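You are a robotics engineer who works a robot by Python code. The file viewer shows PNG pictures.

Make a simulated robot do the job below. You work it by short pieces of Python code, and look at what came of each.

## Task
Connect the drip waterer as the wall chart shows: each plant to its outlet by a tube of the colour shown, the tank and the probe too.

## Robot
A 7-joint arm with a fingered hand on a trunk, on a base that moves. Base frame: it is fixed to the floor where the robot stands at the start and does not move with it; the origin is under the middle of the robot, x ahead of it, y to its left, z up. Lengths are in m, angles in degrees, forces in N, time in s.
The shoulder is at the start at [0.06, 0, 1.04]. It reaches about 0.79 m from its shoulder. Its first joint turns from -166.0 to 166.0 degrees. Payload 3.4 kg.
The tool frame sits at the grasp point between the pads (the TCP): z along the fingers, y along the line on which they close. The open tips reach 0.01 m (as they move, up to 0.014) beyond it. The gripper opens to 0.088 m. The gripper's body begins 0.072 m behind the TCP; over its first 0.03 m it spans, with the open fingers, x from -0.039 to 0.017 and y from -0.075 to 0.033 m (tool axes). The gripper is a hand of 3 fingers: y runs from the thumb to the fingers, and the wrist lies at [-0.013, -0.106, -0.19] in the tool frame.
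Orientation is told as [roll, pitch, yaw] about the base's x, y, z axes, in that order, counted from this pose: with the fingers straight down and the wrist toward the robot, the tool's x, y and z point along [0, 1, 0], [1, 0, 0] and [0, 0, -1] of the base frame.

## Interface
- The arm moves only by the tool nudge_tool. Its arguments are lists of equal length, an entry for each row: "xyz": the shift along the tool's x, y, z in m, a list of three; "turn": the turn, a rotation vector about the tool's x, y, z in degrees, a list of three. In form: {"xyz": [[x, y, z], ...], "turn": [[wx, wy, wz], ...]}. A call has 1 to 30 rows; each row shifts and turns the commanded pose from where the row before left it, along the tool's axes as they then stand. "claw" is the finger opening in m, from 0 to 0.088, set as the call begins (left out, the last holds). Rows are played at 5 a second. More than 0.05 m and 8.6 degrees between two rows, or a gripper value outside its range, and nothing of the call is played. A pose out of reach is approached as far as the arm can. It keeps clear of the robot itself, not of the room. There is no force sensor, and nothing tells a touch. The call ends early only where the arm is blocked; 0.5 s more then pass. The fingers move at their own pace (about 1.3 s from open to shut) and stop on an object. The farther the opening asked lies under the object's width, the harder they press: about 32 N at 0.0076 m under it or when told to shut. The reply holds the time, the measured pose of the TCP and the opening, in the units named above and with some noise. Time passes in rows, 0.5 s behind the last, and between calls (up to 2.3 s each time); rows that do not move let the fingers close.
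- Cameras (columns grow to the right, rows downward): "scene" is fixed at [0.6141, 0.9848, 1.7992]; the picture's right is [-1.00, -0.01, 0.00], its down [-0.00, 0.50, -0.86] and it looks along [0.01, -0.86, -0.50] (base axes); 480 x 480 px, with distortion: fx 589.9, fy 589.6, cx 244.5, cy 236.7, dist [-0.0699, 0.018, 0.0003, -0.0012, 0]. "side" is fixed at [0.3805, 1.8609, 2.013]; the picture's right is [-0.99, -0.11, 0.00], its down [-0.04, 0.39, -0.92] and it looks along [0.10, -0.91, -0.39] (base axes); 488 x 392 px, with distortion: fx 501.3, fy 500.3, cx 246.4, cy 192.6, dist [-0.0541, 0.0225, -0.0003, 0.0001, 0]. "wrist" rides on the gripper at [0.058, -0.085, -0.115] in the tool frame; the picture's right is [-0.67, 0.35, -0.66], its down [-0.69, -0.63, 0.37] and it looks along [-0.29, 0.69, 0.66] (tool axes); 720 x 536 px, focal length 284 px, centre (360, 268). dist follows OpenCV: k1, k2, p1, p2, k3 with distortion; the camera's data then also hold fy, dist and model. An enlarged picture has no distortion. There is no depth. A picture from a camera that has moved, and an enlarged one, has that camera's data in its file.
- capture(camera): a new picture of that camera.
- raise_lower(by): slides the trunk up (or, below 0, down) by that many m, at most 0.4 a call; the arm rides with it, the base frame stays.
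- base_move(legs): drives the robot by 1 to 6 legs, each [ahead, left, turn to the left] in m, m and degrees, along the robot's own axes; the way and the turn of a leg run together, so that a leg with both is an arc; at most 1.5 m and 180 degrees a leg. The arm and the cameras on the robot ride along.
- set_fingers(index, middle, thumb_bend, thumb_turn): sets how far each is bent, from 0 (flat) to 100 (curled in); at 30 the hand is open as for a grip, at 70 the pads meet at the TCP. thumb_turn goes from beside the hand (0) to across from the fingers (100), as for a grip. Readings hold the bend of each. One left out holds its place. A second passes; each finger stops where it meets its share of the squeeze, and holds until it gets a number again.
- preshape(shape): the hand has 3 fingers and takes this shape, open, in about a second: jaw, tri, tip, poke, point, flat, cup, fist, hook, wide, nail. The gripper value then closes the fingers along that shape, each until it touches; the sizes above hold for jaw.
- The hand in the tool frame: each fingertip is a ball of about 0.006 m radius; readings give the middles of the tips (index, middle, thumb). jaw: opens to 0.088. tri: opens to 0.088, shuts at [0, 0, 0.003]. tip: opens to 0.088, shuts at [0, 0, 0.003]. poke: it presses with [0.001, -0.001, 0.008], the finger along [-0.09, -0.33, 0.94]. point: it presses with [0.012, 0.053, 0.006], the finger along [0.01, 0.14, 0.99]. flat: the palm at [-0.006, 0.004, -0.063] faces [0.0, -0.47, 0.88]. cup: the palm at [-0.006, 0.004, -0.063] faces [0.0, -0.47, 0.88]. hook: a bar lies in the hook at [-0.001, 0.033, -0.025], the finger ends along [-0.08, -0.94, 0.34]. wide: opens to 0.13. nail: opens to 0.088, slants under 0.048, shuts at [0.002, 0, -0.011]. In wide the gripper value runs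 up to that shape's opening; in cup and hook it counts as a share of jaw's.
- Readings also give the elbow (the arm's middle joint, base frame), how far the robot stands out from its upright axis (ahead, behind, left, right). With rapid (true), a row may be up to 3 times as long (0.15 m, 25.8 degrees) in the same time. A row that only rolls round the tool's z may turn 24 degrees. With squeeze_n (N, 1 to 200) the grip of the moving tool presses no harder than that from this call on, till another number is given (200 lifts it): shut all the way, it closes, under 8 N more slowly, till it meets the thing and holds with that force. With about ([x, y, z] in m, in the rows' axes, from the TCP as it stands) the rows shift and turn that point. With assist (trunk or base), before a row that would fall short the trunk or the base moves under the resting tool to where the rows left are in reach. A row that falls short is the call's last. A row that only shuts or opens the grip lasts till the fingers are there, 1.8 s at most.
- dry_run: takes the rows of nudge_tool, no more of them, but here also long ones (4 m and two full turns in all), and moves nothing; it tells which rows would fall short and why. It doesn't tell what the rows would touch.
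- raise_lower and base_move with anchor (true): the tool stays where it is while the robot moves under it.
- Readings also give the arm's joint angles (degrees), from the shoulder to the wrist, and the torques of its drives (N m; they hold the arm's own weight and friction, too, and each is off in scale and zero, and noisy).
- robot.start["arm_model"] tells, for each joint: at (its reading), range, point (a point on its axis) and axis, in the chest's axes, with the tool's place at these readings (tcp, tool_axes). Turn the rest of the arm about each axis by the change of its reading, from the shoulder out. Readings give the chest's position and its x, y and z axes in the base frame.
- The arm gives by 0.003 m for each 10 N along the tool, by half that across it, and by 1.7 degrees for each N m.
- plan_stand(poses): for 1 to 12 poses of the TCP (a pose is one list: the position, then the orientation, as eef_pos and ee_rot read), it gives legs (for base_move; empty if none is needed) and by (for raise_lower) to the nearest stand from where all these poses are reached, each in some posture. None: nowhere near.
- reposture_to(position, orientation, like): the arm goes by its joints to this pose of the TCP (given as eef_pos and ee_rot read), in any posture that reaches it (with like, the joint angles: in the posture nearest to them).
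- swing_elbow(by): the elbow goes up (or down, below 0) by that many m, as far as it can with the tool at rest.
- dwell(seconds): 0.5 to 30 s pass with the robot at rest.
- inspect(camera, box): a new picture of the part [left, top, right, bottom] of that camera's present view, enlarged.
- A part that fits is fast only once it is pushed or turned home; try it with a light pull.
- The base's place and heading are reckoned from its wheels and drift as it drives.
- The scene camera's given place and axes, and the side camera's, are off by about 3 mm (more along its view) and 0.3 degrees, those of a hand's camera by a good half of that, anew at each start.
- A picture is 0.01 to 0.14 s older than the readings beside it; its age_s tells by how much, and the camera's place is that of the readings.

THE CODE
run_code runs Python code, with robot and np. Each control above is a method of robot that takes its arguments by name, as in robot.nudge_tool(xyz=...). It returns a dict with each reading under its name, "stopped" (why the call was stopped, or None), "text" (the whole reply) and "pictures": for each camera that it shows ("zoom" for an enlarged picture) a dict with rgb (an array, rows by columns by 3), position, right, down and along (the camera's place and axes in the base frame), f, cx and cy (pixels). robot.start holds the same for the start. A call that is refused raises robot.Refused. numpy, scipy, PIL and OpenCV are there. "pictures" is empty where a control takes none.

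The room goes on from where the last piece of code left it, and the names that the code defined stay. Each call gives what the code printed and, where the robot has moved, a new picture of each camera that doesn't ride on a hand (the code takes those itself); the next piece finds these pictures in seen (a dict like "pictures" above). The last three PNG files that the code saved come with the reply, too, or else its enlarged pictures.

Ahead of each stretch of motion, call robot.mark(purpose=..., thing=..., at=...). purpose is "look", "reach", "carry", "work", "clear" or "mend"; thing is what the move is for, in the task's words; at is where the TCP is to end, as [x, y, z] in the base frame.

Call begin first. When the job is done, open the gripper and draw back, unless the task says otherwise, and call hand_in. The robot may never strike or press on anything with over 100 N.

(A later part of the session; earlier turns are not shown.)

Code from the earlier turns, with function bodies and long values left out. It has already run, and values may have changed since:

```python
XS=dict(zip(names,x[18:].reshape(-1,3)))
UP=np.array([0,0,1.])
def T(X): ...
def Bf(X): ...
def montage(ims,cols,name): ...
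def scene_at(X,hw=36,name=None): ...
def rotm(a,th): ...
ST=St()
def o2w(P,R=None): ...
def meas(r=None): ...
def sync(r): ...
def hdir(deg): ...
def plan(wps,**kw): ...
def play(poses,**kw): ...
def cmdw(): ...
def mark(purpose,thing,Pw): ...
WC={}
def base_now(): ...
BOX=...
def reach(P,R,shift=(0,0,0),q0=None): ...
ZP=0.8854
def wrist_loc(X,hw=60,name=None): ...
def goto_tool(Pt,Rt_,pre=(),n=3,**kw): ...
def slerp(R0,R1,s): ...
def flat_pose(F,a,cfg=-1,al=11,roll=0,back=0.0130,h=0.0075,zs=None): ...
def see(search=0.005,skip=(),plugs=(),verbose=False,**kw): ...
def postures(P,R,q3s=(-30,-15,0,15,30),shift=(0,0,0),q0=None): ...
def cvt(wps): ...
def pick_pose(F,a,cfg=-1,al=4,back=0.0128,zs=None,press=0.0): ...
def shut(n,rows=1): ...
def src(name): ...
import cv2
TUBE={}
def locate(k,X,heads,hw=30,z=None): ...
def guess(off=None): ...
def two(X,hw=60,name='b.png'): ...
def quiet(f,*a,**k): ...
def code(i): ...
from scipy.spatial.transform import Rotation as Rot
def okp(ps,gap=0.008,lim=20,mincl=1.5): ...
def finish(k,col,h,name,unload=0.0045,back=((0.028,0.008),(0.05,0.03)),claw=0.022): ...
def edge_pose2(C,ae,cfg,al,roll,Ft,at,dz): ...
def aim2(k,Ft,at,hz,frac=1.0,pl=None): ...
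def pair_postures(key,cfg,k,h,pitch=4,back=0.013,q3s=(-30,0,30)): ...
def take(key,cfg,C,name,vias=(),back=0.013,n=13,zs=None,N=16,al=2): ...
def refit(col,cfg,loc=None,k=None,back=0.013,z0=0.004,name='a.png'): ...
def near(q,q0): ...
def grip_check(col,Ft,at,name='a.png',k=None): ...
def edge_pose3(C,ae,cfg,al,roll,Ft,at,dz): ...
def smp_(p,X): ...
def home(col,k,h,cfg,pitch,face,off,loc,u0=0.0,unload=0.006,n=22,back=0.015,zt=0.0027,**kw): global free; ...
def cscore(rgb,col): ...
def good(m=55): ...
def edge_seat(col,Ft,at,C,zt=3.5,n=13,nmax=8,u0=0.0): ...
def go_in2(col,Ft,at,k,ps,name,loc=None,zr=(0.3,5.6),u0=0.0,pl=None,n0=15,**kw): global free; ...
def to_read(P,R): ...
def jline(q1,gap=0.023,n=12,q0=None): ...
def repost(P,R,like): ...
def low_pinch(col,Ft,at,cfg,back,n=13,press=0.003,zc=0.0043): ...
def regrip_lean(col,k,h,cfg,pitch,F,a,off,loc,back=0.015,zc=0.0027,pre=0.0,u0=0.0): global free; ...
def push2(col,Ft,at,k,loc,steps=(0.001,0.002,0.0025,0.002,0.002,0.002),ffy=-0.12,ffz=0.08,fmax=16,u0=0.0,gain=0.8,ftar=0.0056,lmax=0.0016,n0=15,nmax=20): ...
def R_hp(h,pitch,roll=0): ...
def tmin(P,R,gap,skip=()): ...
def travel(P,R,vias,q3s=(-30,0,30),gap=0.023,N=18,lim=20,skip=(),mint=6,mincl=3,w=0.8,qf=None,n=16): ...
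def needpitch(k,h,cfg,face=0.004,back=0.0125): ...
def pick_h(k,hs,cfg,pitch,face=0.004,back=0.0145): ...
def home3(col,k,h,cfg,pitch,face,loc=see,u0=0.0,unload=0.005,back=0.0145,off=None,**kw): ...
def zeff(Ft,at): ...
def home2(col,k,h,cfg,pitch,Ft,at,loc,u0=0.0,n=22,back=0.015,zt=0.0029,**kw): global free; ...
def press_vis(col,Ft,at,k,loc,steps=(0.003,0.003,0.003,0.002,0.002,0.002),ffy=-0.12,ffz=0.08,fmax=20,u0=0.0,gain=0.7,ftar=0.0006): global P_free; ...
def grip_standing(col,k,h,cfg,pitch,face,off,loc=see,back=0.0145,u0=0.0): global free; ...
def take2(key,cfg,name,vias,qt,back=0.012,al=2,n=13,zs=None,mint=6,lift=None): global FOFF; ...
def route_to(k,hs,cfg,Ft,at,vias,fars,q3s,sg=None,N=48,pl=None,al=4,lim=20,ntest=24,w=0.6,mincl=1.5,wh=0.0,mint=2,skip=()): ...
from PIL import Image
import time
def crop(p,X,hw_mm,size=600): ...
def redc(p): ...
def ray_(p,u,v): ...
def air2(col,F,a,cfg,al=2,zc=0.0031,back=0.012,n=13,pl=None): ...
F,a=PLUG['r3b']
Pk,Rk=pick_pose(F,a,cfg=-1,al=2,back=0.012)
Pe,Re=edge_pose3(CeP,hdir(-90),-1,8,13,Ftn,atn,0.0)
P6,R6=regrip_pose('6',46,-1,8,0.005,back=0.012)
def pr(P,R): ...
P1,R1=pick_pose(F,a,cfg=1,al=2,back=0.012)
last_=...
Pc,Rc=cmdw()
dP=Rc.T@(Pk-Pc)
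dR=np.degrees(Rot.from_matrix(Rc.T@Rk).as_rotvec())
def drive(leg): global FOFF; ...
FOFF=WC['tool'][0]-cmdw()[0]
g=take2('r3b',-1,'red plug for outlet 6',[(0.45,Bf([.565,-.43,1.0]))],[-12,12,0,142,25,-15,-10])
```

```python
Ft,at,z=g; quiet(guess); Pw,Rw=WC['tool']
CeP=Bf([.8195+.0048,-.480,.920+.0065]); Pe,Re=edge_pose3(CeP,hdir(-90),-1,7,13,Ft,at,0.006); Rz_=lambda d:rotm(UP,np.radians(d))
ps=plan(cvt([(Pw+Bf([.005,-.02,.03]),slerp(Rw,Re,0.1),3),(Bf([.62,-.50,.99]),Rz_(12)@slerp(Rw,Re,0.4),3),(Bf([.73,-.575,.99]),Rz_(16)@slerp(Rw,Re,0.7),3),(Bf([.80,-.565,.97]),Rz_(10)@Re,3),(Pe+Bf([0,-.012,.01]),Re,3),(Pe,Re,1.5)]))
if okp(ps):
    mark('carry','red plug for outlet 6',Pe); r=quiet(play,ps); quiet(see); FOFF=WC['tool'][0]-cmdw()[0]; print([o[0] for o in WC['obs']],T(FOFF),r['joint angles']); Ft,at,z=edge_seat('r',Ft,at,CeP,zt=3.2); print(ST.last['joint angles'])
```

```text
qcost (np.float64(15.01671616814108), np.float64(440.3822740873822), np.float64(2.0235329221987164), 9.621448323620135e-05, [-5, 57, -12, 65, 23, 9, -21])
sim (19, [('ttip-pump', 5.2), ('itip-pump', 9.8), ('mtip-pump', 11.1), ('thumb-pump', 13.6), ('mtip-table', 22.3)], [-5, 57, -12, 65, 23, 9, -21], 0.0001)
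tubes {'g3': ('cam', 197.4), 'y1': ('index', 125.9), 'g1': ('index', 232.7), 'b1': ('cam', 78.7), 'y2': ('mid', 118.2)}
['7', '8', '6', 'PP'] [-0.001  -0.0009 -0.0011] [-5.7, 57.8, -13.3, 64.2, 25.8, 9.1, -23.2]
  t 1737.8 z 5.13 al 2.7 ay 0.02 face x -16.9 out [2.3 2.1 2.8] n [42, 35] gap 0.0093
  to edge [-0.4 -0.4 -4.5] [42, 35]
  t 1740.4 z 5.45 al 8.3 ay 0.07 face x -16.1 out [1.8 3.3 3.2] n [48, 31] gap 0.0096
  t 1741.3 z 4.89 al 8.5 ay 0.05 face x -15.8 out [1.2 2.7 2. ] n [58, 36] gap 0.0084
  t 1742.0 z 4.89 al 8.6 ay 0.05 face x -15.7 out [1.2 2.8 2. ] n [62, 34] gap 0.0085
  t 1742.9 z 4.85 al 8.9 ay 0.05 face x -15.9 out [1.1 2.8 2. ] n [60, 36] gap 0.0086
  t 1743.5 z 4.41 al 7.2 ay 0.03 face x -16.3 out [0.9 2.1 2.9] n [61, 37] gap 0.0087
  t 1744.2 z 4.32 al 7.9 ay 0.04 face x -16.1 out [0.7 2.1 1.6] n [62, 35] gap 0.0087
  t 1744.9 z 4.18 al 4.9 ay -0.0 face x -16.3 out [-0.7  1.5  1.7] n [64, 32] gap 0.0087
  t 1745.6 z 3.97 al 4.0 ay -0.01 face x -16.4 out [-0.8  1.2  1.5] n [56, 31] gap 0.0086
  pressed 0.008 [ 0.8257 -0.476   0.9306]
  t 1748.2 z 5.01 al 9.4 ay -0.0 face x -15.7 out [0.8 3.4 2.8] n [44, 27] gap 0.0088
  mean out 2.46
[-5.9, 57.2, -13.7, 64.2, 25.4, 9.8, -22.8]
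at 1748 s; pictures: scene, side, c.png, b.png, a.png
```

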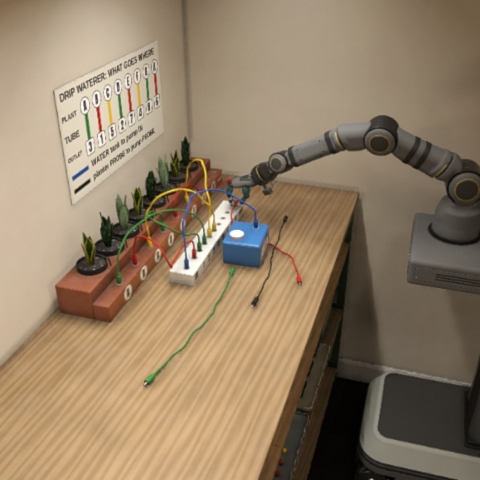

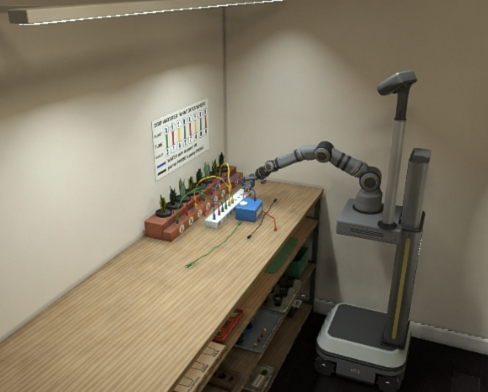

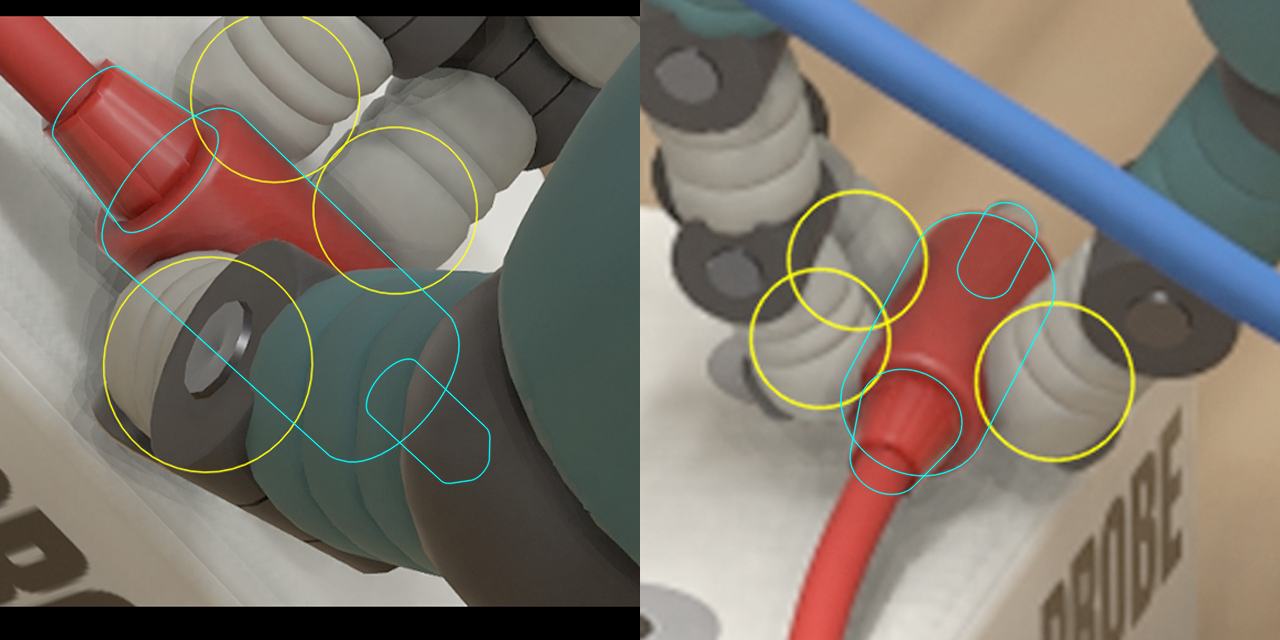

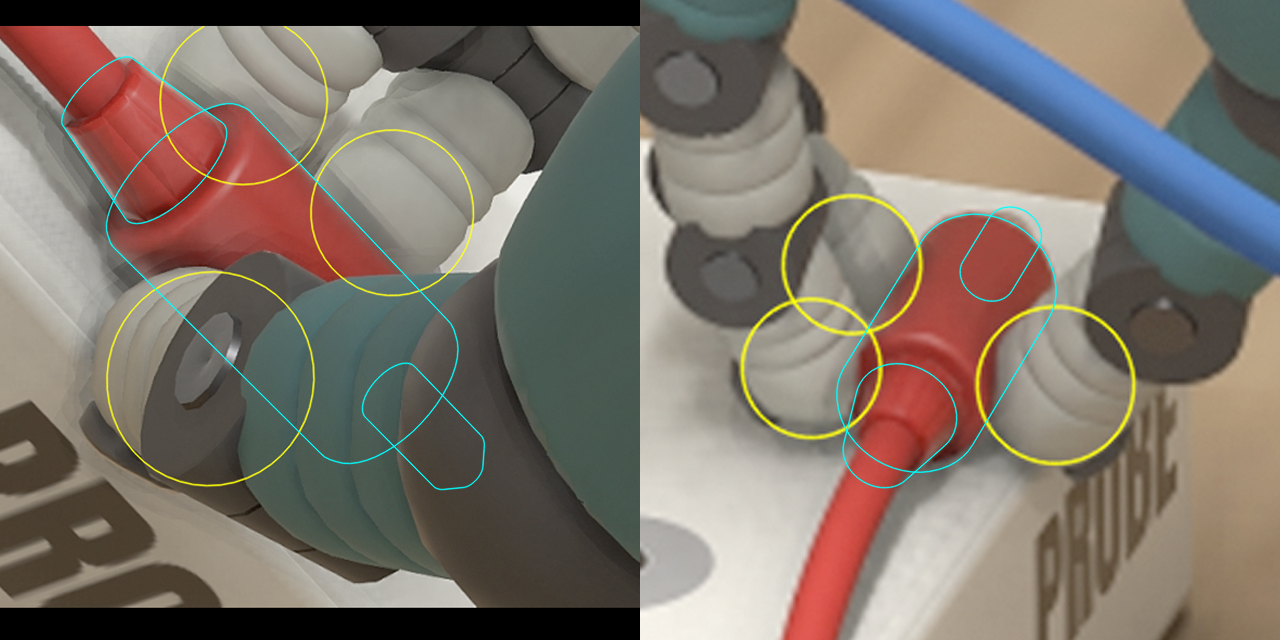

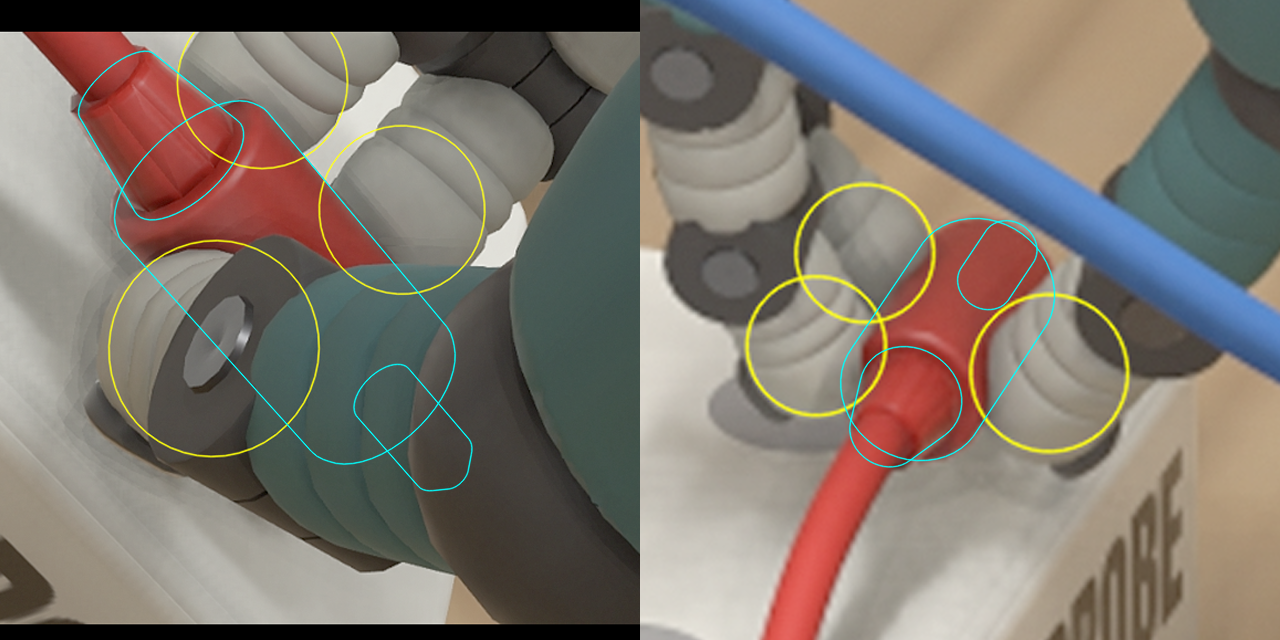

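```python
quiet(see); Pw,Rw=WC['tool']; tp=np.array(ST.last['fingertips']); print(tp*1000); print('tips world',T(Pw+tp@Rw.T)); print('plug mid',T(Pw+Rw@(Ft-0.012*at)),{k:T(XS[k]).round(4).tolist() for k in('6','7','8','PR')})
p=wrist_loc(Bf([.8195,-.47,.92]),110); im=np.asarray(p['rgb']).astype(np.uint8).copy()
def proj_(p,X): v=X-np.array(p['position']); z=v@p['along']; return (p['cx']+p['f']*(v@p['right'])/z,p['cy']+p['f']*(v@p['down'])/z)
s=scene_at(Bf([.8195,-.48,.92]),16); im2=np.asarray(s['rgb']).astype(np.uint8).copy()
for q,I in ((p,im),(s,im2)):
    for t_ in np.arange(-.52,-.42,.004):
        for dd,cc in ((.8195,(0,255,255)),(.8235,(255,255,0))):
            u,v=proj_(q,Bf([dd,t_,.92])); cv2.circle(I,(int(round(u)),int(round(v))),1,cc,-1)
montage([np.array(Image.fromarray(im).resize((900,int(900*im.shape[0]/im.shape[1])))),np.array(Image.fromarray(im2).resize((800,800)))],2,'a.png'); print(src('outs'))
```

```text
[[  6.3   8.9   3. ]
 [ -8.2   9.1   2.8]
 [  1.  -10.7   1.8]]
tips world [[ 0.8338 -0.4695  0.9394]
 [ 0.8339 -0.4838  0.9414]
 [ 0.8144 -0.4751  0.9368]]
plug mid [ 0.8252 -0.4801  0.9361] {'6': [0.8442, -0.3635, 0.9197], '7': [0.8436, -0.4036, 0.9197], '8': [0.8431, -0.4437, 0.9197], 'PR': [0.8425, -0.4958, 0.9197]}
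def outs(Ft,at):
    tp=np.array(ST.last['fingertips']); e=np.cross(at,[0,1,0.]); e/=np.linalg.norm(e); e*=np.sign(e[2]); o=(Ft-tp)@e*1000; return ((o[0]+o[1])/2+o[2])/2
at 1748 s; pictures: a.png
```

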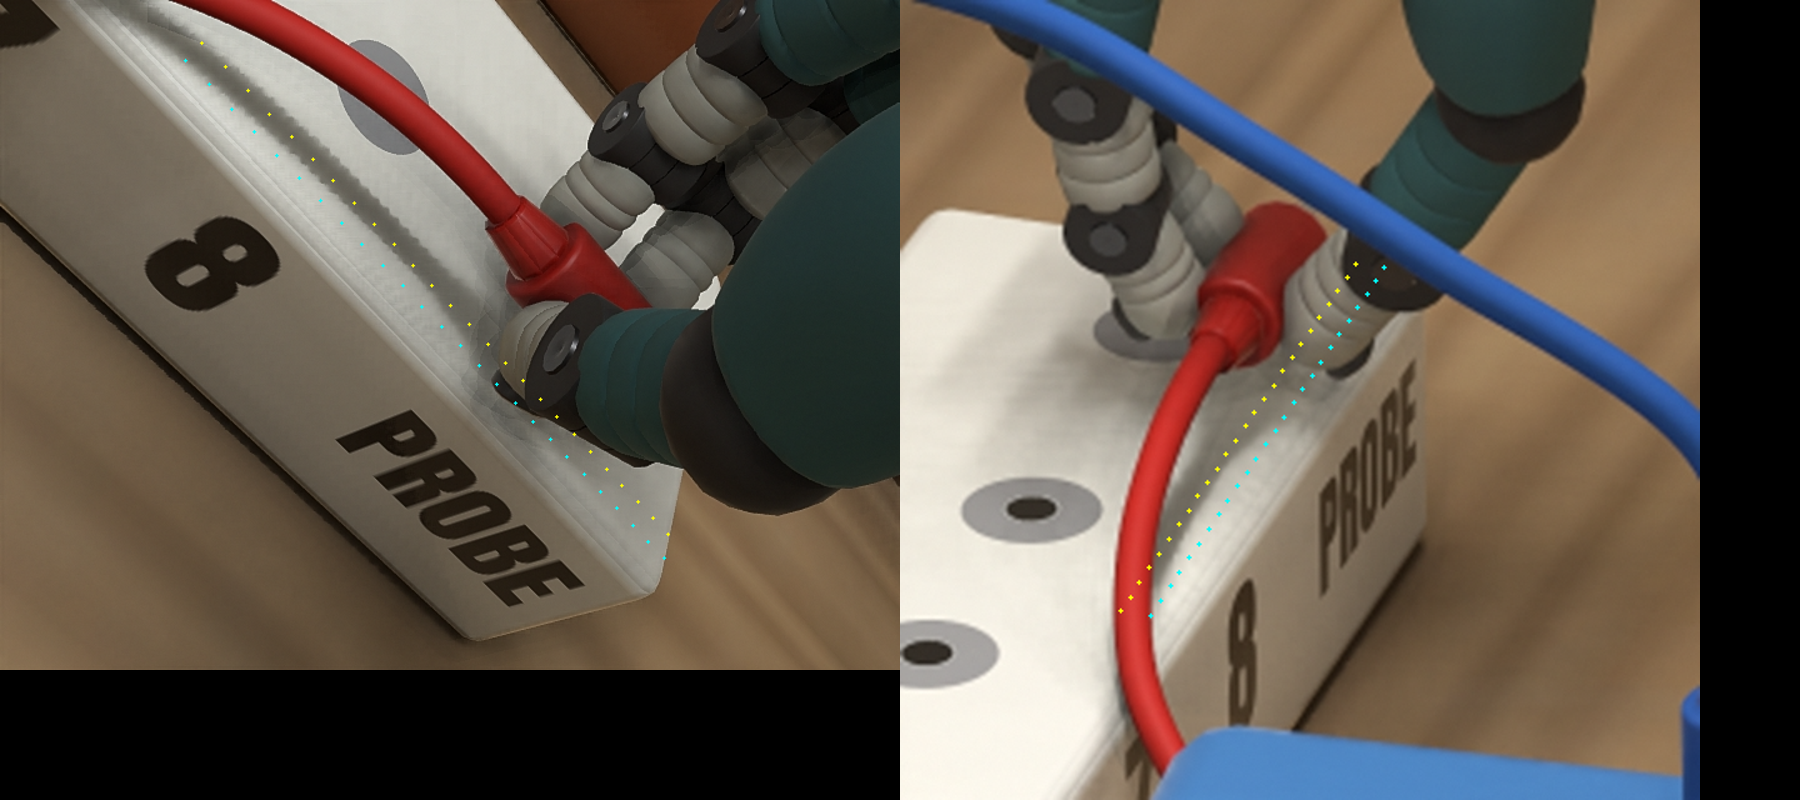

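```python
BOX['pump']=(0.8135,0.887,-0.521,-0.08,0,0.92); FOFF=WC['tool'][0]-cmdw()[0]
aeP=hdir(-90.7); CeP=Bf([.8138+.0046,-.480,.9197+.0065]); Pe,Re=edge_pose3(CeP,aeP,-1,6,13,Ft,at,0.004)
r=quiet(goto_tool,Pe,Re,n=2); quiet(see); FOFF=WC['tool'][0]-cmdw()[0]; Ft,at,z=edge_seat('r',Ft,at,CeP,zt=3.1); print(ST.last['fingertips'])
```

```text
t 1749.8 z 4.91 al 9.8 ay 0.0 face x -15.6 out [0.6 3.3 2.7] n [47, 30] gap 0.0087
  to edge [ 0.8  0.3 -5.7] [47, 30]
  t 1752.3 z 4.39 al 7.7 ay 0.03 face x -15.9 out [0.7 3.  2.5] n [46, 36] gap 0.0086
  t 1752.9 z 3.89 al 7.7 ay 0.02 face x -15.7 out [0.2 2.5 2. ] n [50, 39] gap 0.0104
  t 1753.6 z 3.75 al 7.4 ay 0.02 face x -15.6 out [0.1 2.4 1.9] n [52, 39] gap 0.0106
  t 1754.4 z 3.11 al 6.3 ay -0.0 face x -15.5 out [-0.4  1.6  1.3] n [63, 41] gap 0.0108
  pressed 0.0039 [ 0.8196 -0.4739  0.929 ]
  t 1756.8 z 4.61 al 9.9 ay 0.07 face x -16.3 out [0.7 3.5 2. ] n [54, 34] gap 0.0085
  mean out 2.04
[[0.0055, 0.0096, 0.0028], [-0.0088, 0.0101, 0.0024], [-0.0011, -0.0113, 0.0026]]
at 1757 s; pictures: scene, side, c.png, b.png, a.png
```

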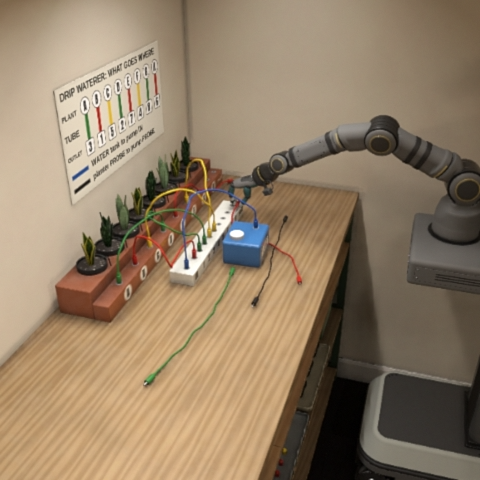

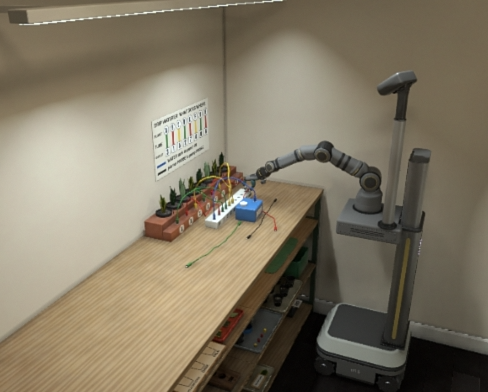

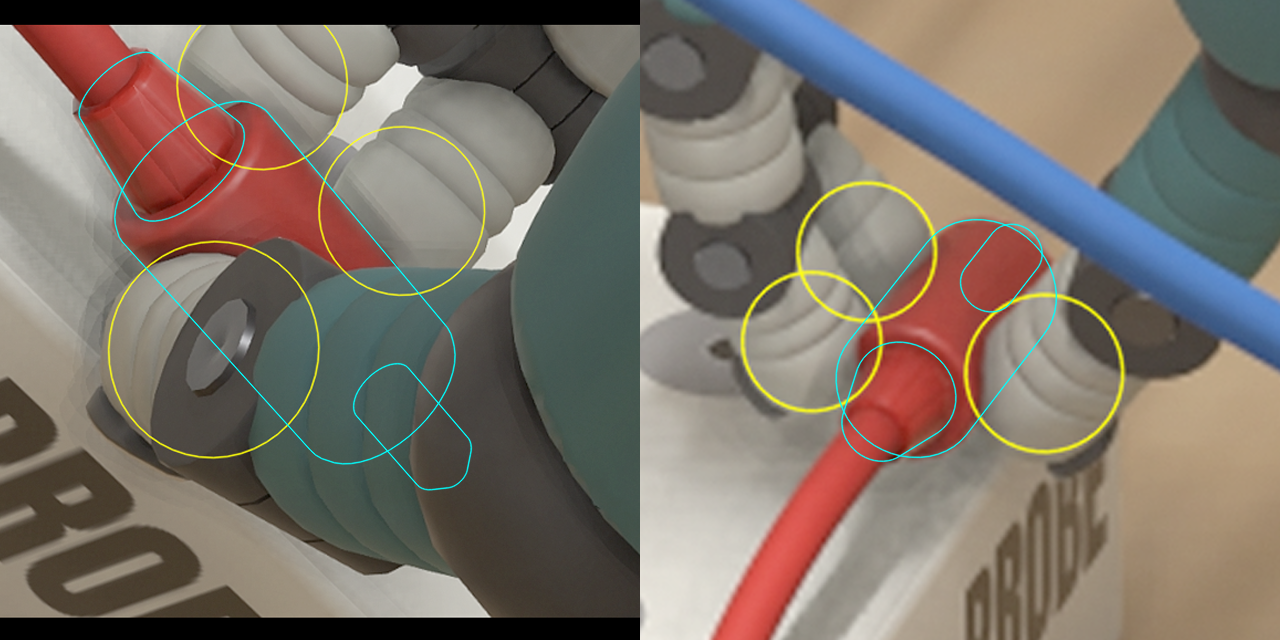

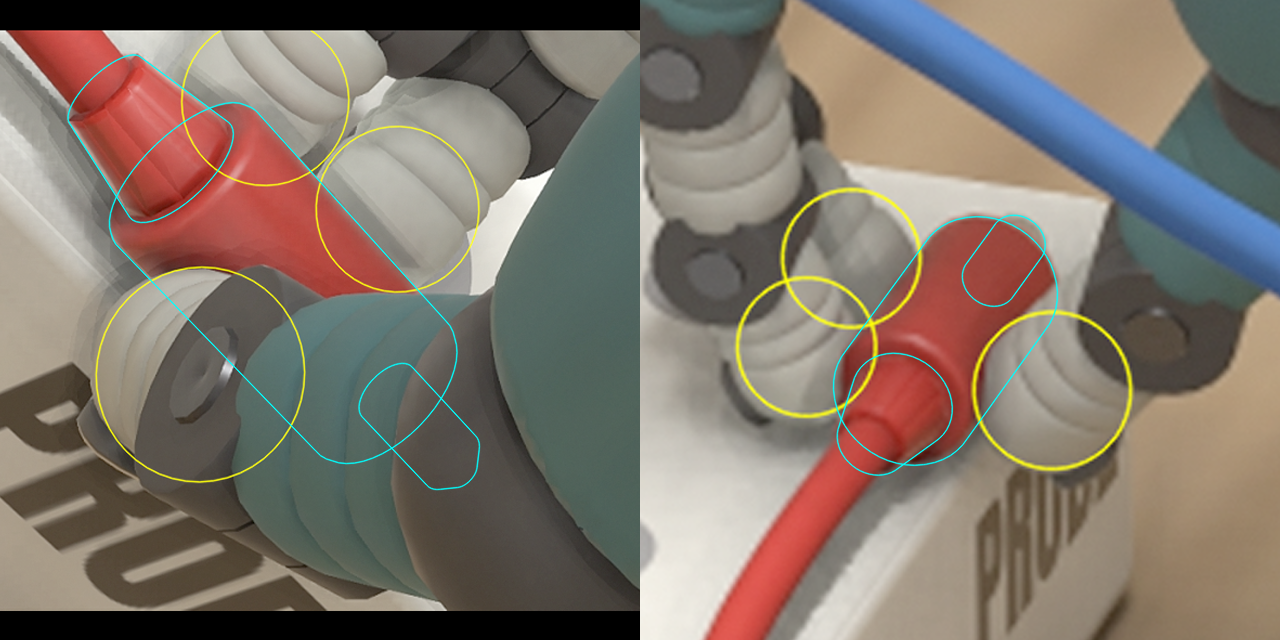

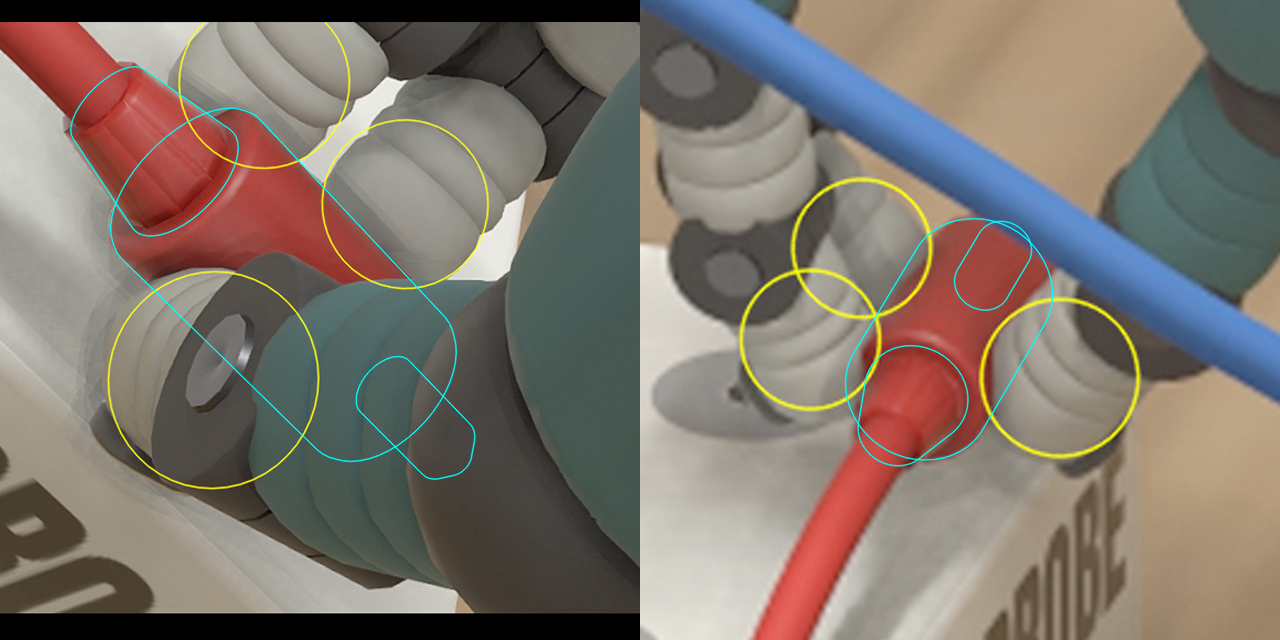

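```python
t0=time.time(); Ft,at,z=edge_seat('r',Ft,at,CeP,zt=1.9,nmax=5); print(time.time()-t0)
if z and 2.0<z<4.6:
    quiet(see); far=Bf([.67,-.345,ZP]); Pw,Rw=WC['tool']
    ps=route_to('6',(46,50),-1,Ft,at,[(0.2,Pw+Bf([-.005,.005,.025])),(0.55,Bf([.815,-.43,.975])),(0.85,Bf([.835,-.375,.97]))],[far,far],(-15,10),al=8,w=0.8,mint=0,sg=-1,N=24)
    if ps: Ft,at,face=go_in2('r',Ft,at,'6',ps,'red plug into outlet 6',n0=14,nmax=16,ftar=0.005); two(XS['6']+UP*0.015,14,'b.png')
print(time.time()-t0)
```

```text
t 1756.8 z 4.62 al 10.9 ay 0.08 face x -16.2 out [0.6 3.7 2. ] n [52, 32] gap 0.0085
  to edge [-0.8  0.5 -9.6] [52, 32]
  t 1759.1 z 3.7 al 7.7 ay 0.03 face x -15.9 out [-0.3  2.3  1.7] n [66, 42] gap 0.0103
  t 1759.9 z 3.58 al 7.0 ay 0.01 face x -15.8 out [-0.9  2.1  1.6] n [63, 39] gap 0.0094
  t 1760.7 z 3.2 al 6.9 ay 0.01 face x -15.8 out [-1.3  1.7  1.2] n [65, 42] gap 0.0094
  t 1761.6 z 2.73 al 6.4 ay 0.0 face x -15.9 out [-1.7  1.2  0.8] n [66, 46] gap 0.0094
  t 1762.3 z 2.45 al 6.5 ay 0.01 face x -15.7 out [-2.   0.9  0.5] n [69, 50] gap 0.0094
  pressed 0.0062 [ 0.8207 -0.4756  0.9286]
  t 1765.2 z 2.93 al 15.9 ay 0.14 face x -15.3 out [-3.2  2.7  1.3] n [53, 32] gap 0.0079
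  mean out 0.54
114.96060037612915
[(46, [4, 62, 10, 76, -11, -29, 85]), (46, [-13, 63, -15, 76, -13, -32, 110]), (50, [6, 63, 10, 74, -23, -29, 94]), (50, [-11, 64, -15, 74, -23, -34, 116])]
h 50 cost 0.86 rot 105 4.5 s end clear [('mid-pump', 2.5), ('mtip-pump', 4.0), ('palm-pump', 11.7)] tilt [-0. -0.]
plug [(-82, 7), (-82, 7), (-82, 5), (-82, 4), (-81, 3), (-83, 11), (-86, 26), (-86, 43), (-84, 61), (-78, 79), (77, 90), (-171, 90)]
out [ 0.2   0.17  0.15  0.12  0.09  0.08  0.05 -0.03 -0.16 -0.31 -0.42 -0.43]
qcost (np.float64(6.042993738893882), np.float64(329.45487161966196), np.float64(0.5228807808419645), 6.507400130540604e-05, [28, 75, 47, 74, -13, -22, 48])
sim (24, [('mid-pump', 13.7), ('ttip-pump', 13.9), ('mtip-pump', 15.1), ('itip-pump', 18.5), ('ttip-plug5', 19.0)], [28, 75, 47, 74, -13, -22, 48], 0.0001)
tubes {'g3': ('ttip', 99.2), 'y1': ('ttip', 22.5), 'g1': ('ttip', 142.3), 'b1': ('cam', 50.7), 'y2': ('ttip', 54.2)}
  tip [-5.19  0.1   5.13] tilt [-10.   -0.4] Mt [-4.5 -1.   3.5] al 8.9 [47, 100] 9.9 t-c [-1.1 -1.6 -0.9] gap 0.0078
  tip [-4.98 -0.14  5.08] tilt [-9.6 -0.9] Mt [-4.5 -0.9  3.4] al 8.8 [48, 101] 10.3 t-c [-1.  -1.5 -0.9] gap 0.0078
  tip [-0.16  0.73  2.41] tilt [1.2 0.7] Mt [-3.9 -1.3  2.9] al 10.3 [43, 100] 8.7 t-c [-1.  -0.9 -1.7] gap 0.009
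  mouth [ 0.8461 -0.3655  0.9435] [5.  0.4 1.5]
   face 7.6 tilt [0.9 1. ] Mt [-3.6 -1.4  2.7] al 10.3 [45, 99] 12.6
push 1.0 n 14.0 dz -0.2 [ 0.8457 -0.3661  0.9433] force [-0.1 -1.4  4.1] tip x [ 6.4 -8.9  0.9] pitch [9, -1] None
   face 7.3 tilt [1.4 0.8] Mt [-3.3 -1.4  2.6] al 10.4 [47, 101] 10.5
push 3.0 n 14.0 dz -1.3 [ 0.8468 -0.3673  0.942 ] force [ 0.6 -1.4  5.8] tip x [ 6.4 -8.9  0.9] pitch [9, -1] None
   face 6.2 tilt [-1.4  0.8] Mt [-3.  -1.4  2.7] al 8.9 [45, 95] 12.6
push 5.5 n 16.0 dz -2.2 [ 0.8445 -0.3658  0.9398] force [-0.7 -1.8  7.9] tip x [ 7.  -7.9  0.9] pitch [10, -2] None
   face 5.6 tilt [ 1.3 -1.4] Mt [-2.6 -0.6  3.3] al 9.5 [39, 88] 12.1
push 7.5 n 16.0 dz -0.2 [ 0.8464 -0.3665  0.9396] force [ 1.1 -1.5 10.1] tip x [ 7.  -8.2  2.2] pitch [10, -2] None
   face 4.2 tilt [-0.2 -0.5] Mt [-2.  -1.3  2.7] al 9.6 [46, 96] 12.0
235.1427083015442
at 1777 s; pictures: scene, side, c.png, a.png, b.png
```

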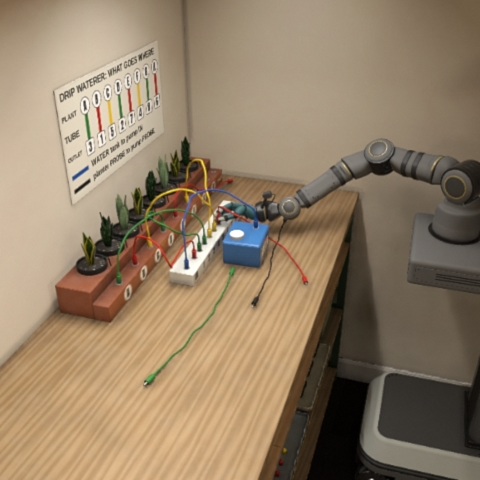

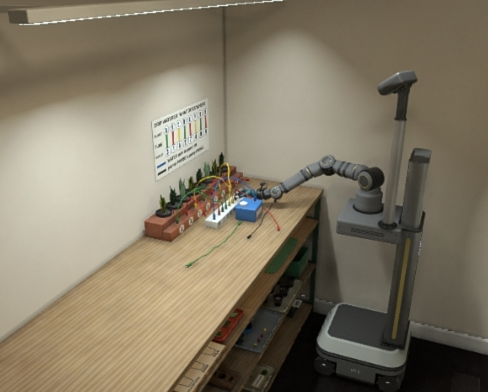

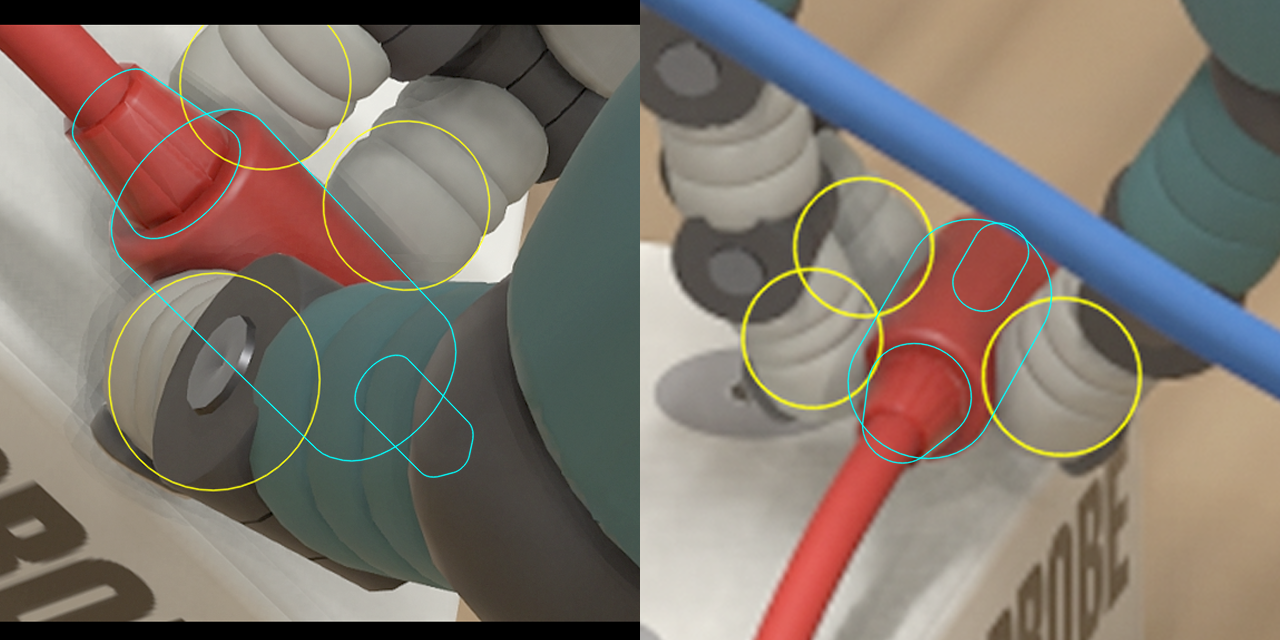

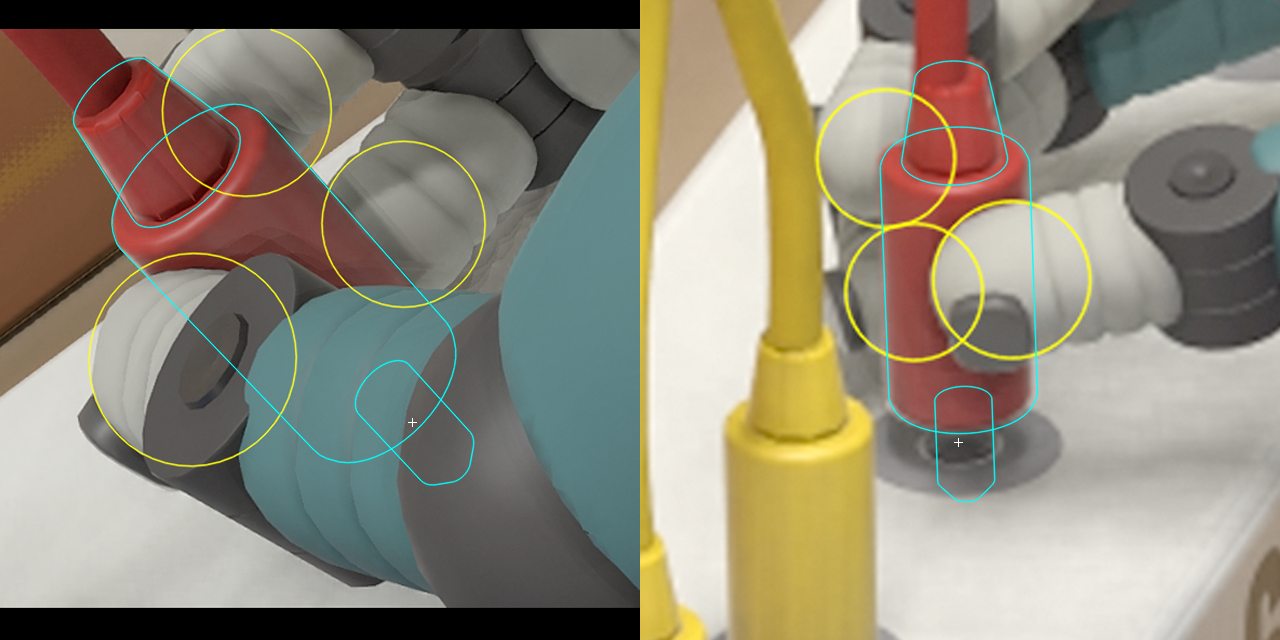

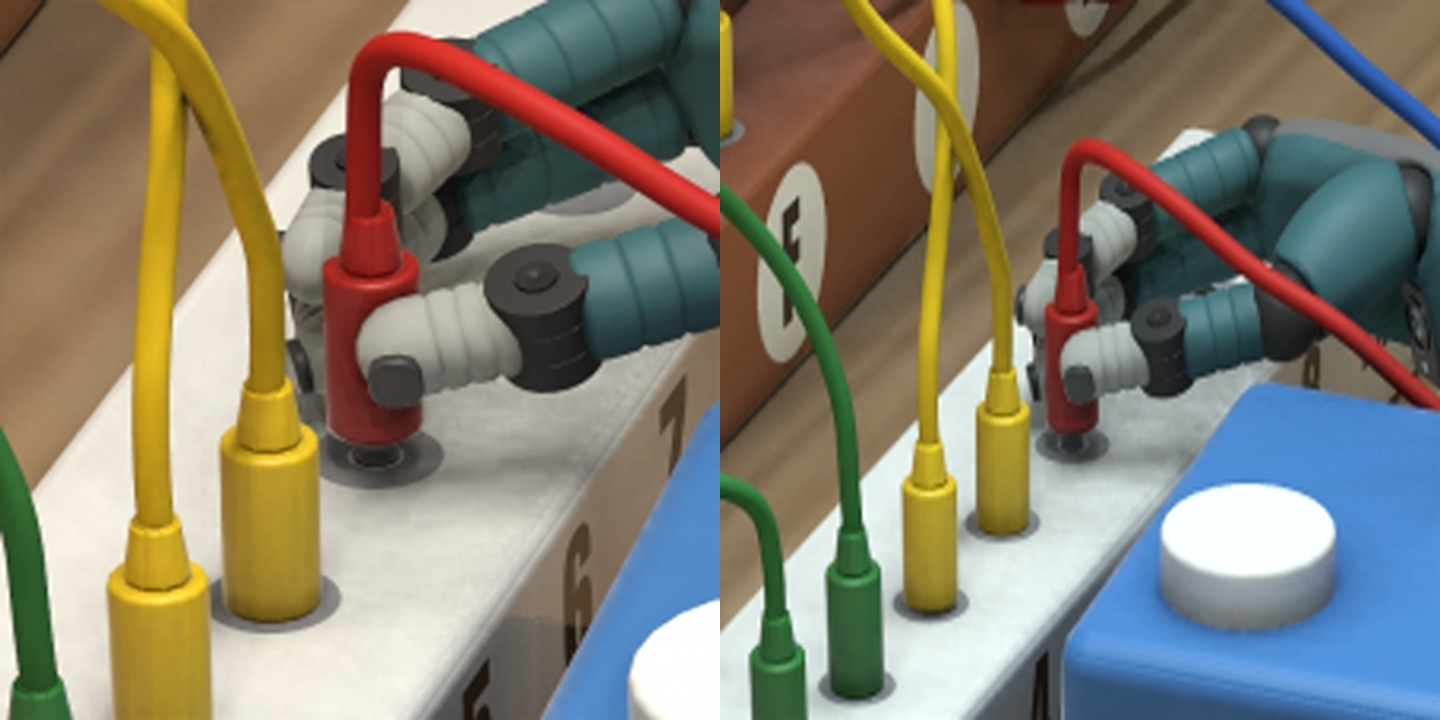

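```python
t0=time.time(); quiet(shut,21); Ft,at,face=press_vis('r',Ft,at,'6',see,steps=(0.003,0.002,0.002,0.002),fmax=20)
if face is not None and face<0.0008:
    im=finish('6','r',50,'red plug in outlet 6',unload=0.008,back=((0.028,0.01),(0.06,0.035))); montage([im],1,'c.png')
p=robot.inspect(camera='scene',box=[170,150,330,300])['pictures']['zoom']; Image.fromarray(p['rgb']).resize((1120,1050)).save('b.png')
print(time.time()-t0)
```

```text
face 4.4 tilt [-2.1  1.5] Mt [-2.  -0.9  2.7] al 9.9 [37, 101] 12.1
push 3.0 dz -1.1 [ 0.8465 -0.3661  0.9383] force [ 3.5 -2.9 13.7] tip x [ 6.  -8.1  2.3] pitch [11, -2] None
   face 3.4 tilt [-2.3  0.7] Mt [-1.6 -0.9  2.2] al 9.7 [52, 96] 11.4
push 5.0 dz -3.0 [ 0.8462 -0.364   0.9353] force [ 5.  -2.6 10.9] tip x [ 4.6 -9.1  0.6] pitch [11, -2] None
   face -0.1 tilt [-0.3 -0.6] Mt [-2.2 -0.3  2.6] al 10.5 [44, 89] 7.9
unloaded [ 0.6 -1.2 -1. ] pull dz 2.3 [-4.8 -1.2 -8. ]
6 face - socket [ 0.26  0.09 -0.76] tilt [ 0.4 -0.1] [126] [0.05 0.35 0.22 0.59 0.47]
62.836854457855225
at 1786 s; pictures: scene, side, a.png, c.png, b.png
```

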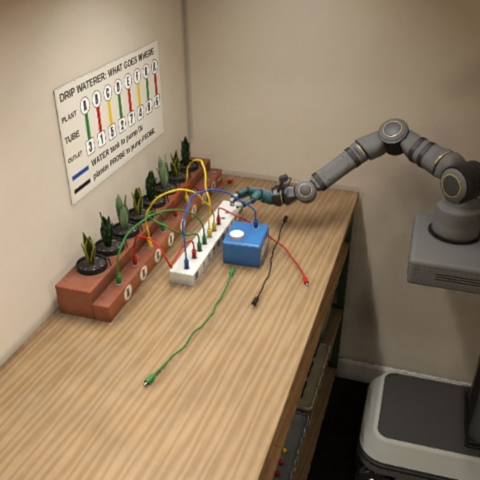

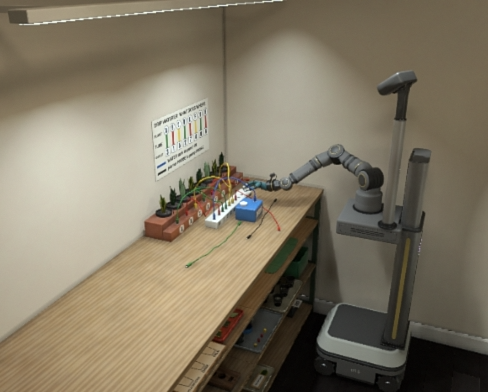

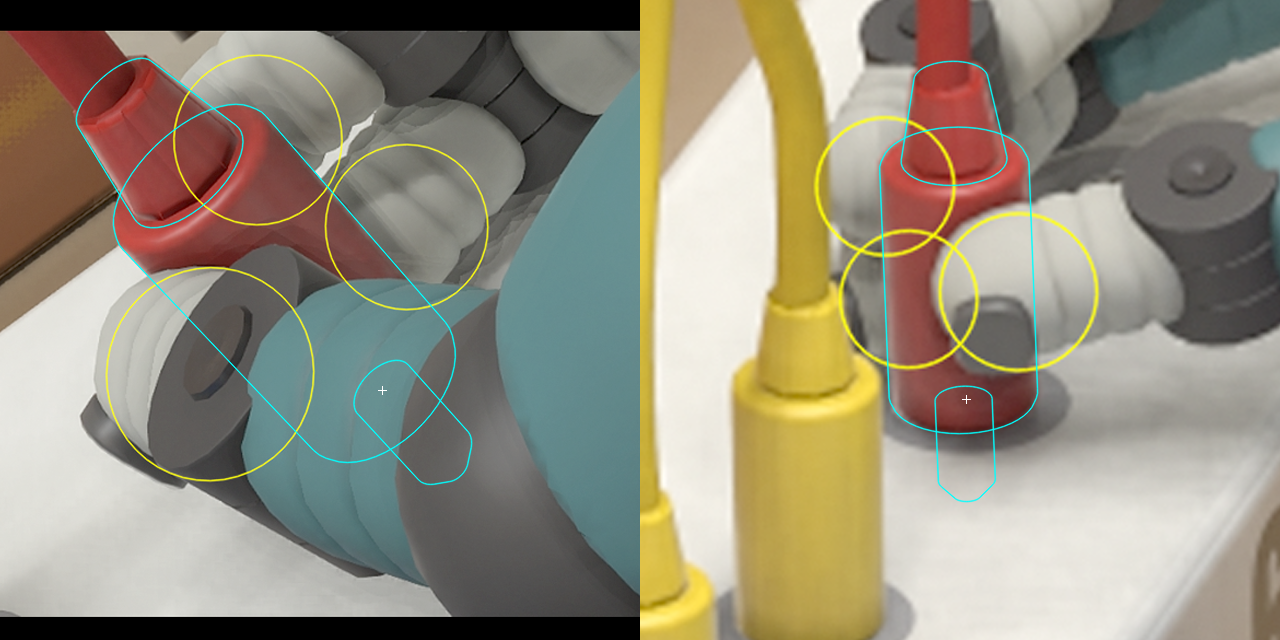

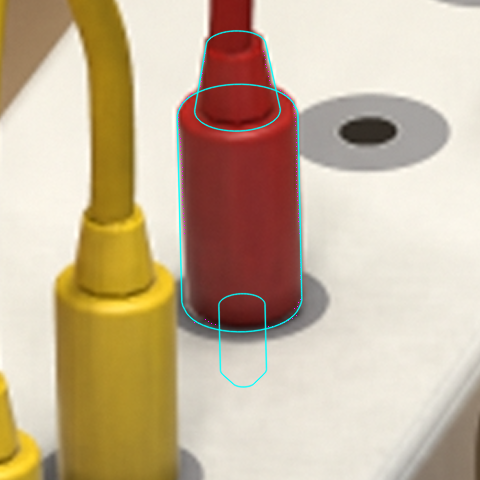

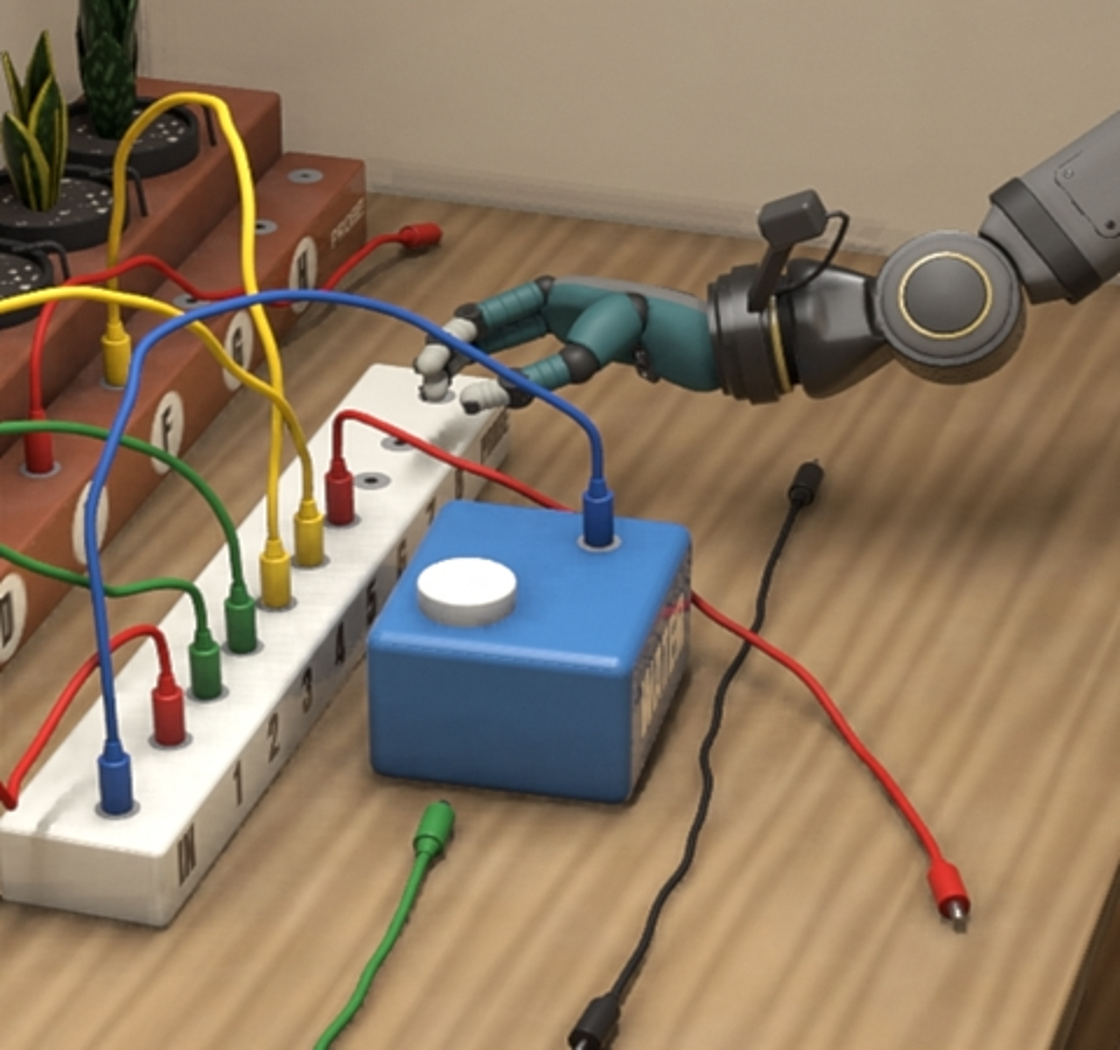

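```python
t0=time.time(); i1=locate('r3a',Bf([.53,-.15,ZP]),(105,120),hw=60)
TUBE['r3']=np.vstack([np.linspace(XS['6']+UP*0.032,XS['6']+UP*0.055,4),np.linspace(XS['6']+UP*0.055,Bf([.66,-.35,.885]),20)])
Pw,Rw=WC['tool']; Pq,Rq=flat_pose(Bf([.70,-.59,ZP]),hdir(-95),-1,4,22); Pq=Bf([.735,-.585,1.0])
ps=travel(Pq,Rq,[(0.4,Bf([.765,-.48,1.005]))],q3s=(0,25),qf=lambda q:abs(q[4])<100,N=9,n=10)
if ps:
    mark('reach','red tube from plant E',Bf([.95,-.56,.93])); r=quiet(play,ps,claw=0.035); drive([0.114,0.0,0.0]); FOFF=WC['tool'][0]-cmdw()[0]; print(ST.last['joint angles'])
    print(src('tube_all')[:1500]); Image.fromarray(WC['w']['rgb']).resize((1080,804)).save('c.png'); two(Bf([.95,-.58,.93]),50,'b.png')
print(time.time()-t0)
```

```text
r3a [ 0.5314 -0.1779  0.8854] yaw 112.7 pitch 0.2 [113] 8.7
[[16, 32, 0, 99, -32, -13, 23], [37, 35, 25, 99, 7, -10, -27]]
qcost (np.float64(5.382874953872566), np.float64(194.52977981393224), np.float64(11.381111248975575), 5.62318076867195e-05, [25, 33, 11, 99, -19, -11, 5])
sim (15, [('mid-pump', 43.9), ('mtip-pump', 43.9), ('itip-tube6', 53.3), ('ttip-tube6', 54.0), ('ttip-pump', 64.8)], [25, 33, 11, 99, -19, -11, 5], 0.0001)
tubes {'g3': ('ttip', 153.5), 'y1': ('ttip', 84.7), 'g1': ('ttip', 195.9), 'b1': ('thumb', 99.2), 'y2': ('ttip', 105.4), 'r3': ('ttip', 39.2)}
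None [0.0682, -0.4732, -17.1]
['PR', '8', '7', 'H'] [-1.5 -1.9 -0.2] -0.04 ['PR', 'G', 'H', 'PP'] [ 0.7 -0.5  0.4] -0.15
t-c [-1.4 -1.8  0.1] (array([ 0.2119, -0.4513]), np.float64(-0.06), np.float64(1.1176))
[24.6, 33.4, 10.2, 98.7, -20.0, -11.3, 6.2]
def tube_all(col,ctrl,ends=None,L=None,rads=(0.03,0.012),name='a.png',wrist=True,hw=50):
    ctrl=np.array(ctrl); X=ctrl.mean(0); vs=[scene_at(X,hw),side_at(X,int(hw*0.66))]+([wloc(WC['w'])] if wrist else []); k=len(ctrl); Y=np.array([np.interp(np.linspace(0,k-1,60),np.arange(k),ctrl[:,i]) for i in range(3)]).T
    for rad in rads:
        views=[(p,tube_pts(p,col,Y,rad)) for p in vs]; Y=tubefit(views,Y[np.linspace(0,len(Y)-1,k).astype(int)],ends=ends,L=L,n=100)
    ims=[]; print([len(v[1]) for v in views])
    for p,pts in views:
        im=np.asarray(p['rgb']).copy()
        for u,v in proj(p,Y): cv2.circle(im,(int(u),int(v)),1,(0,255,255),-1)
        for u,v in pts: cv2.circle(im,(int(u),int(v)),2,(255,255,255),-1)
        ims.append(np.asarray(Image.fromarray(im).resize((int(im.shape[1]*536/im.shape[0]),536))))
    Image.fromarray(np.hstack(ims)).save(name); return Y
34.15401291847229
at 1791 s; pictures: scene, side, c.png, b.png
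```

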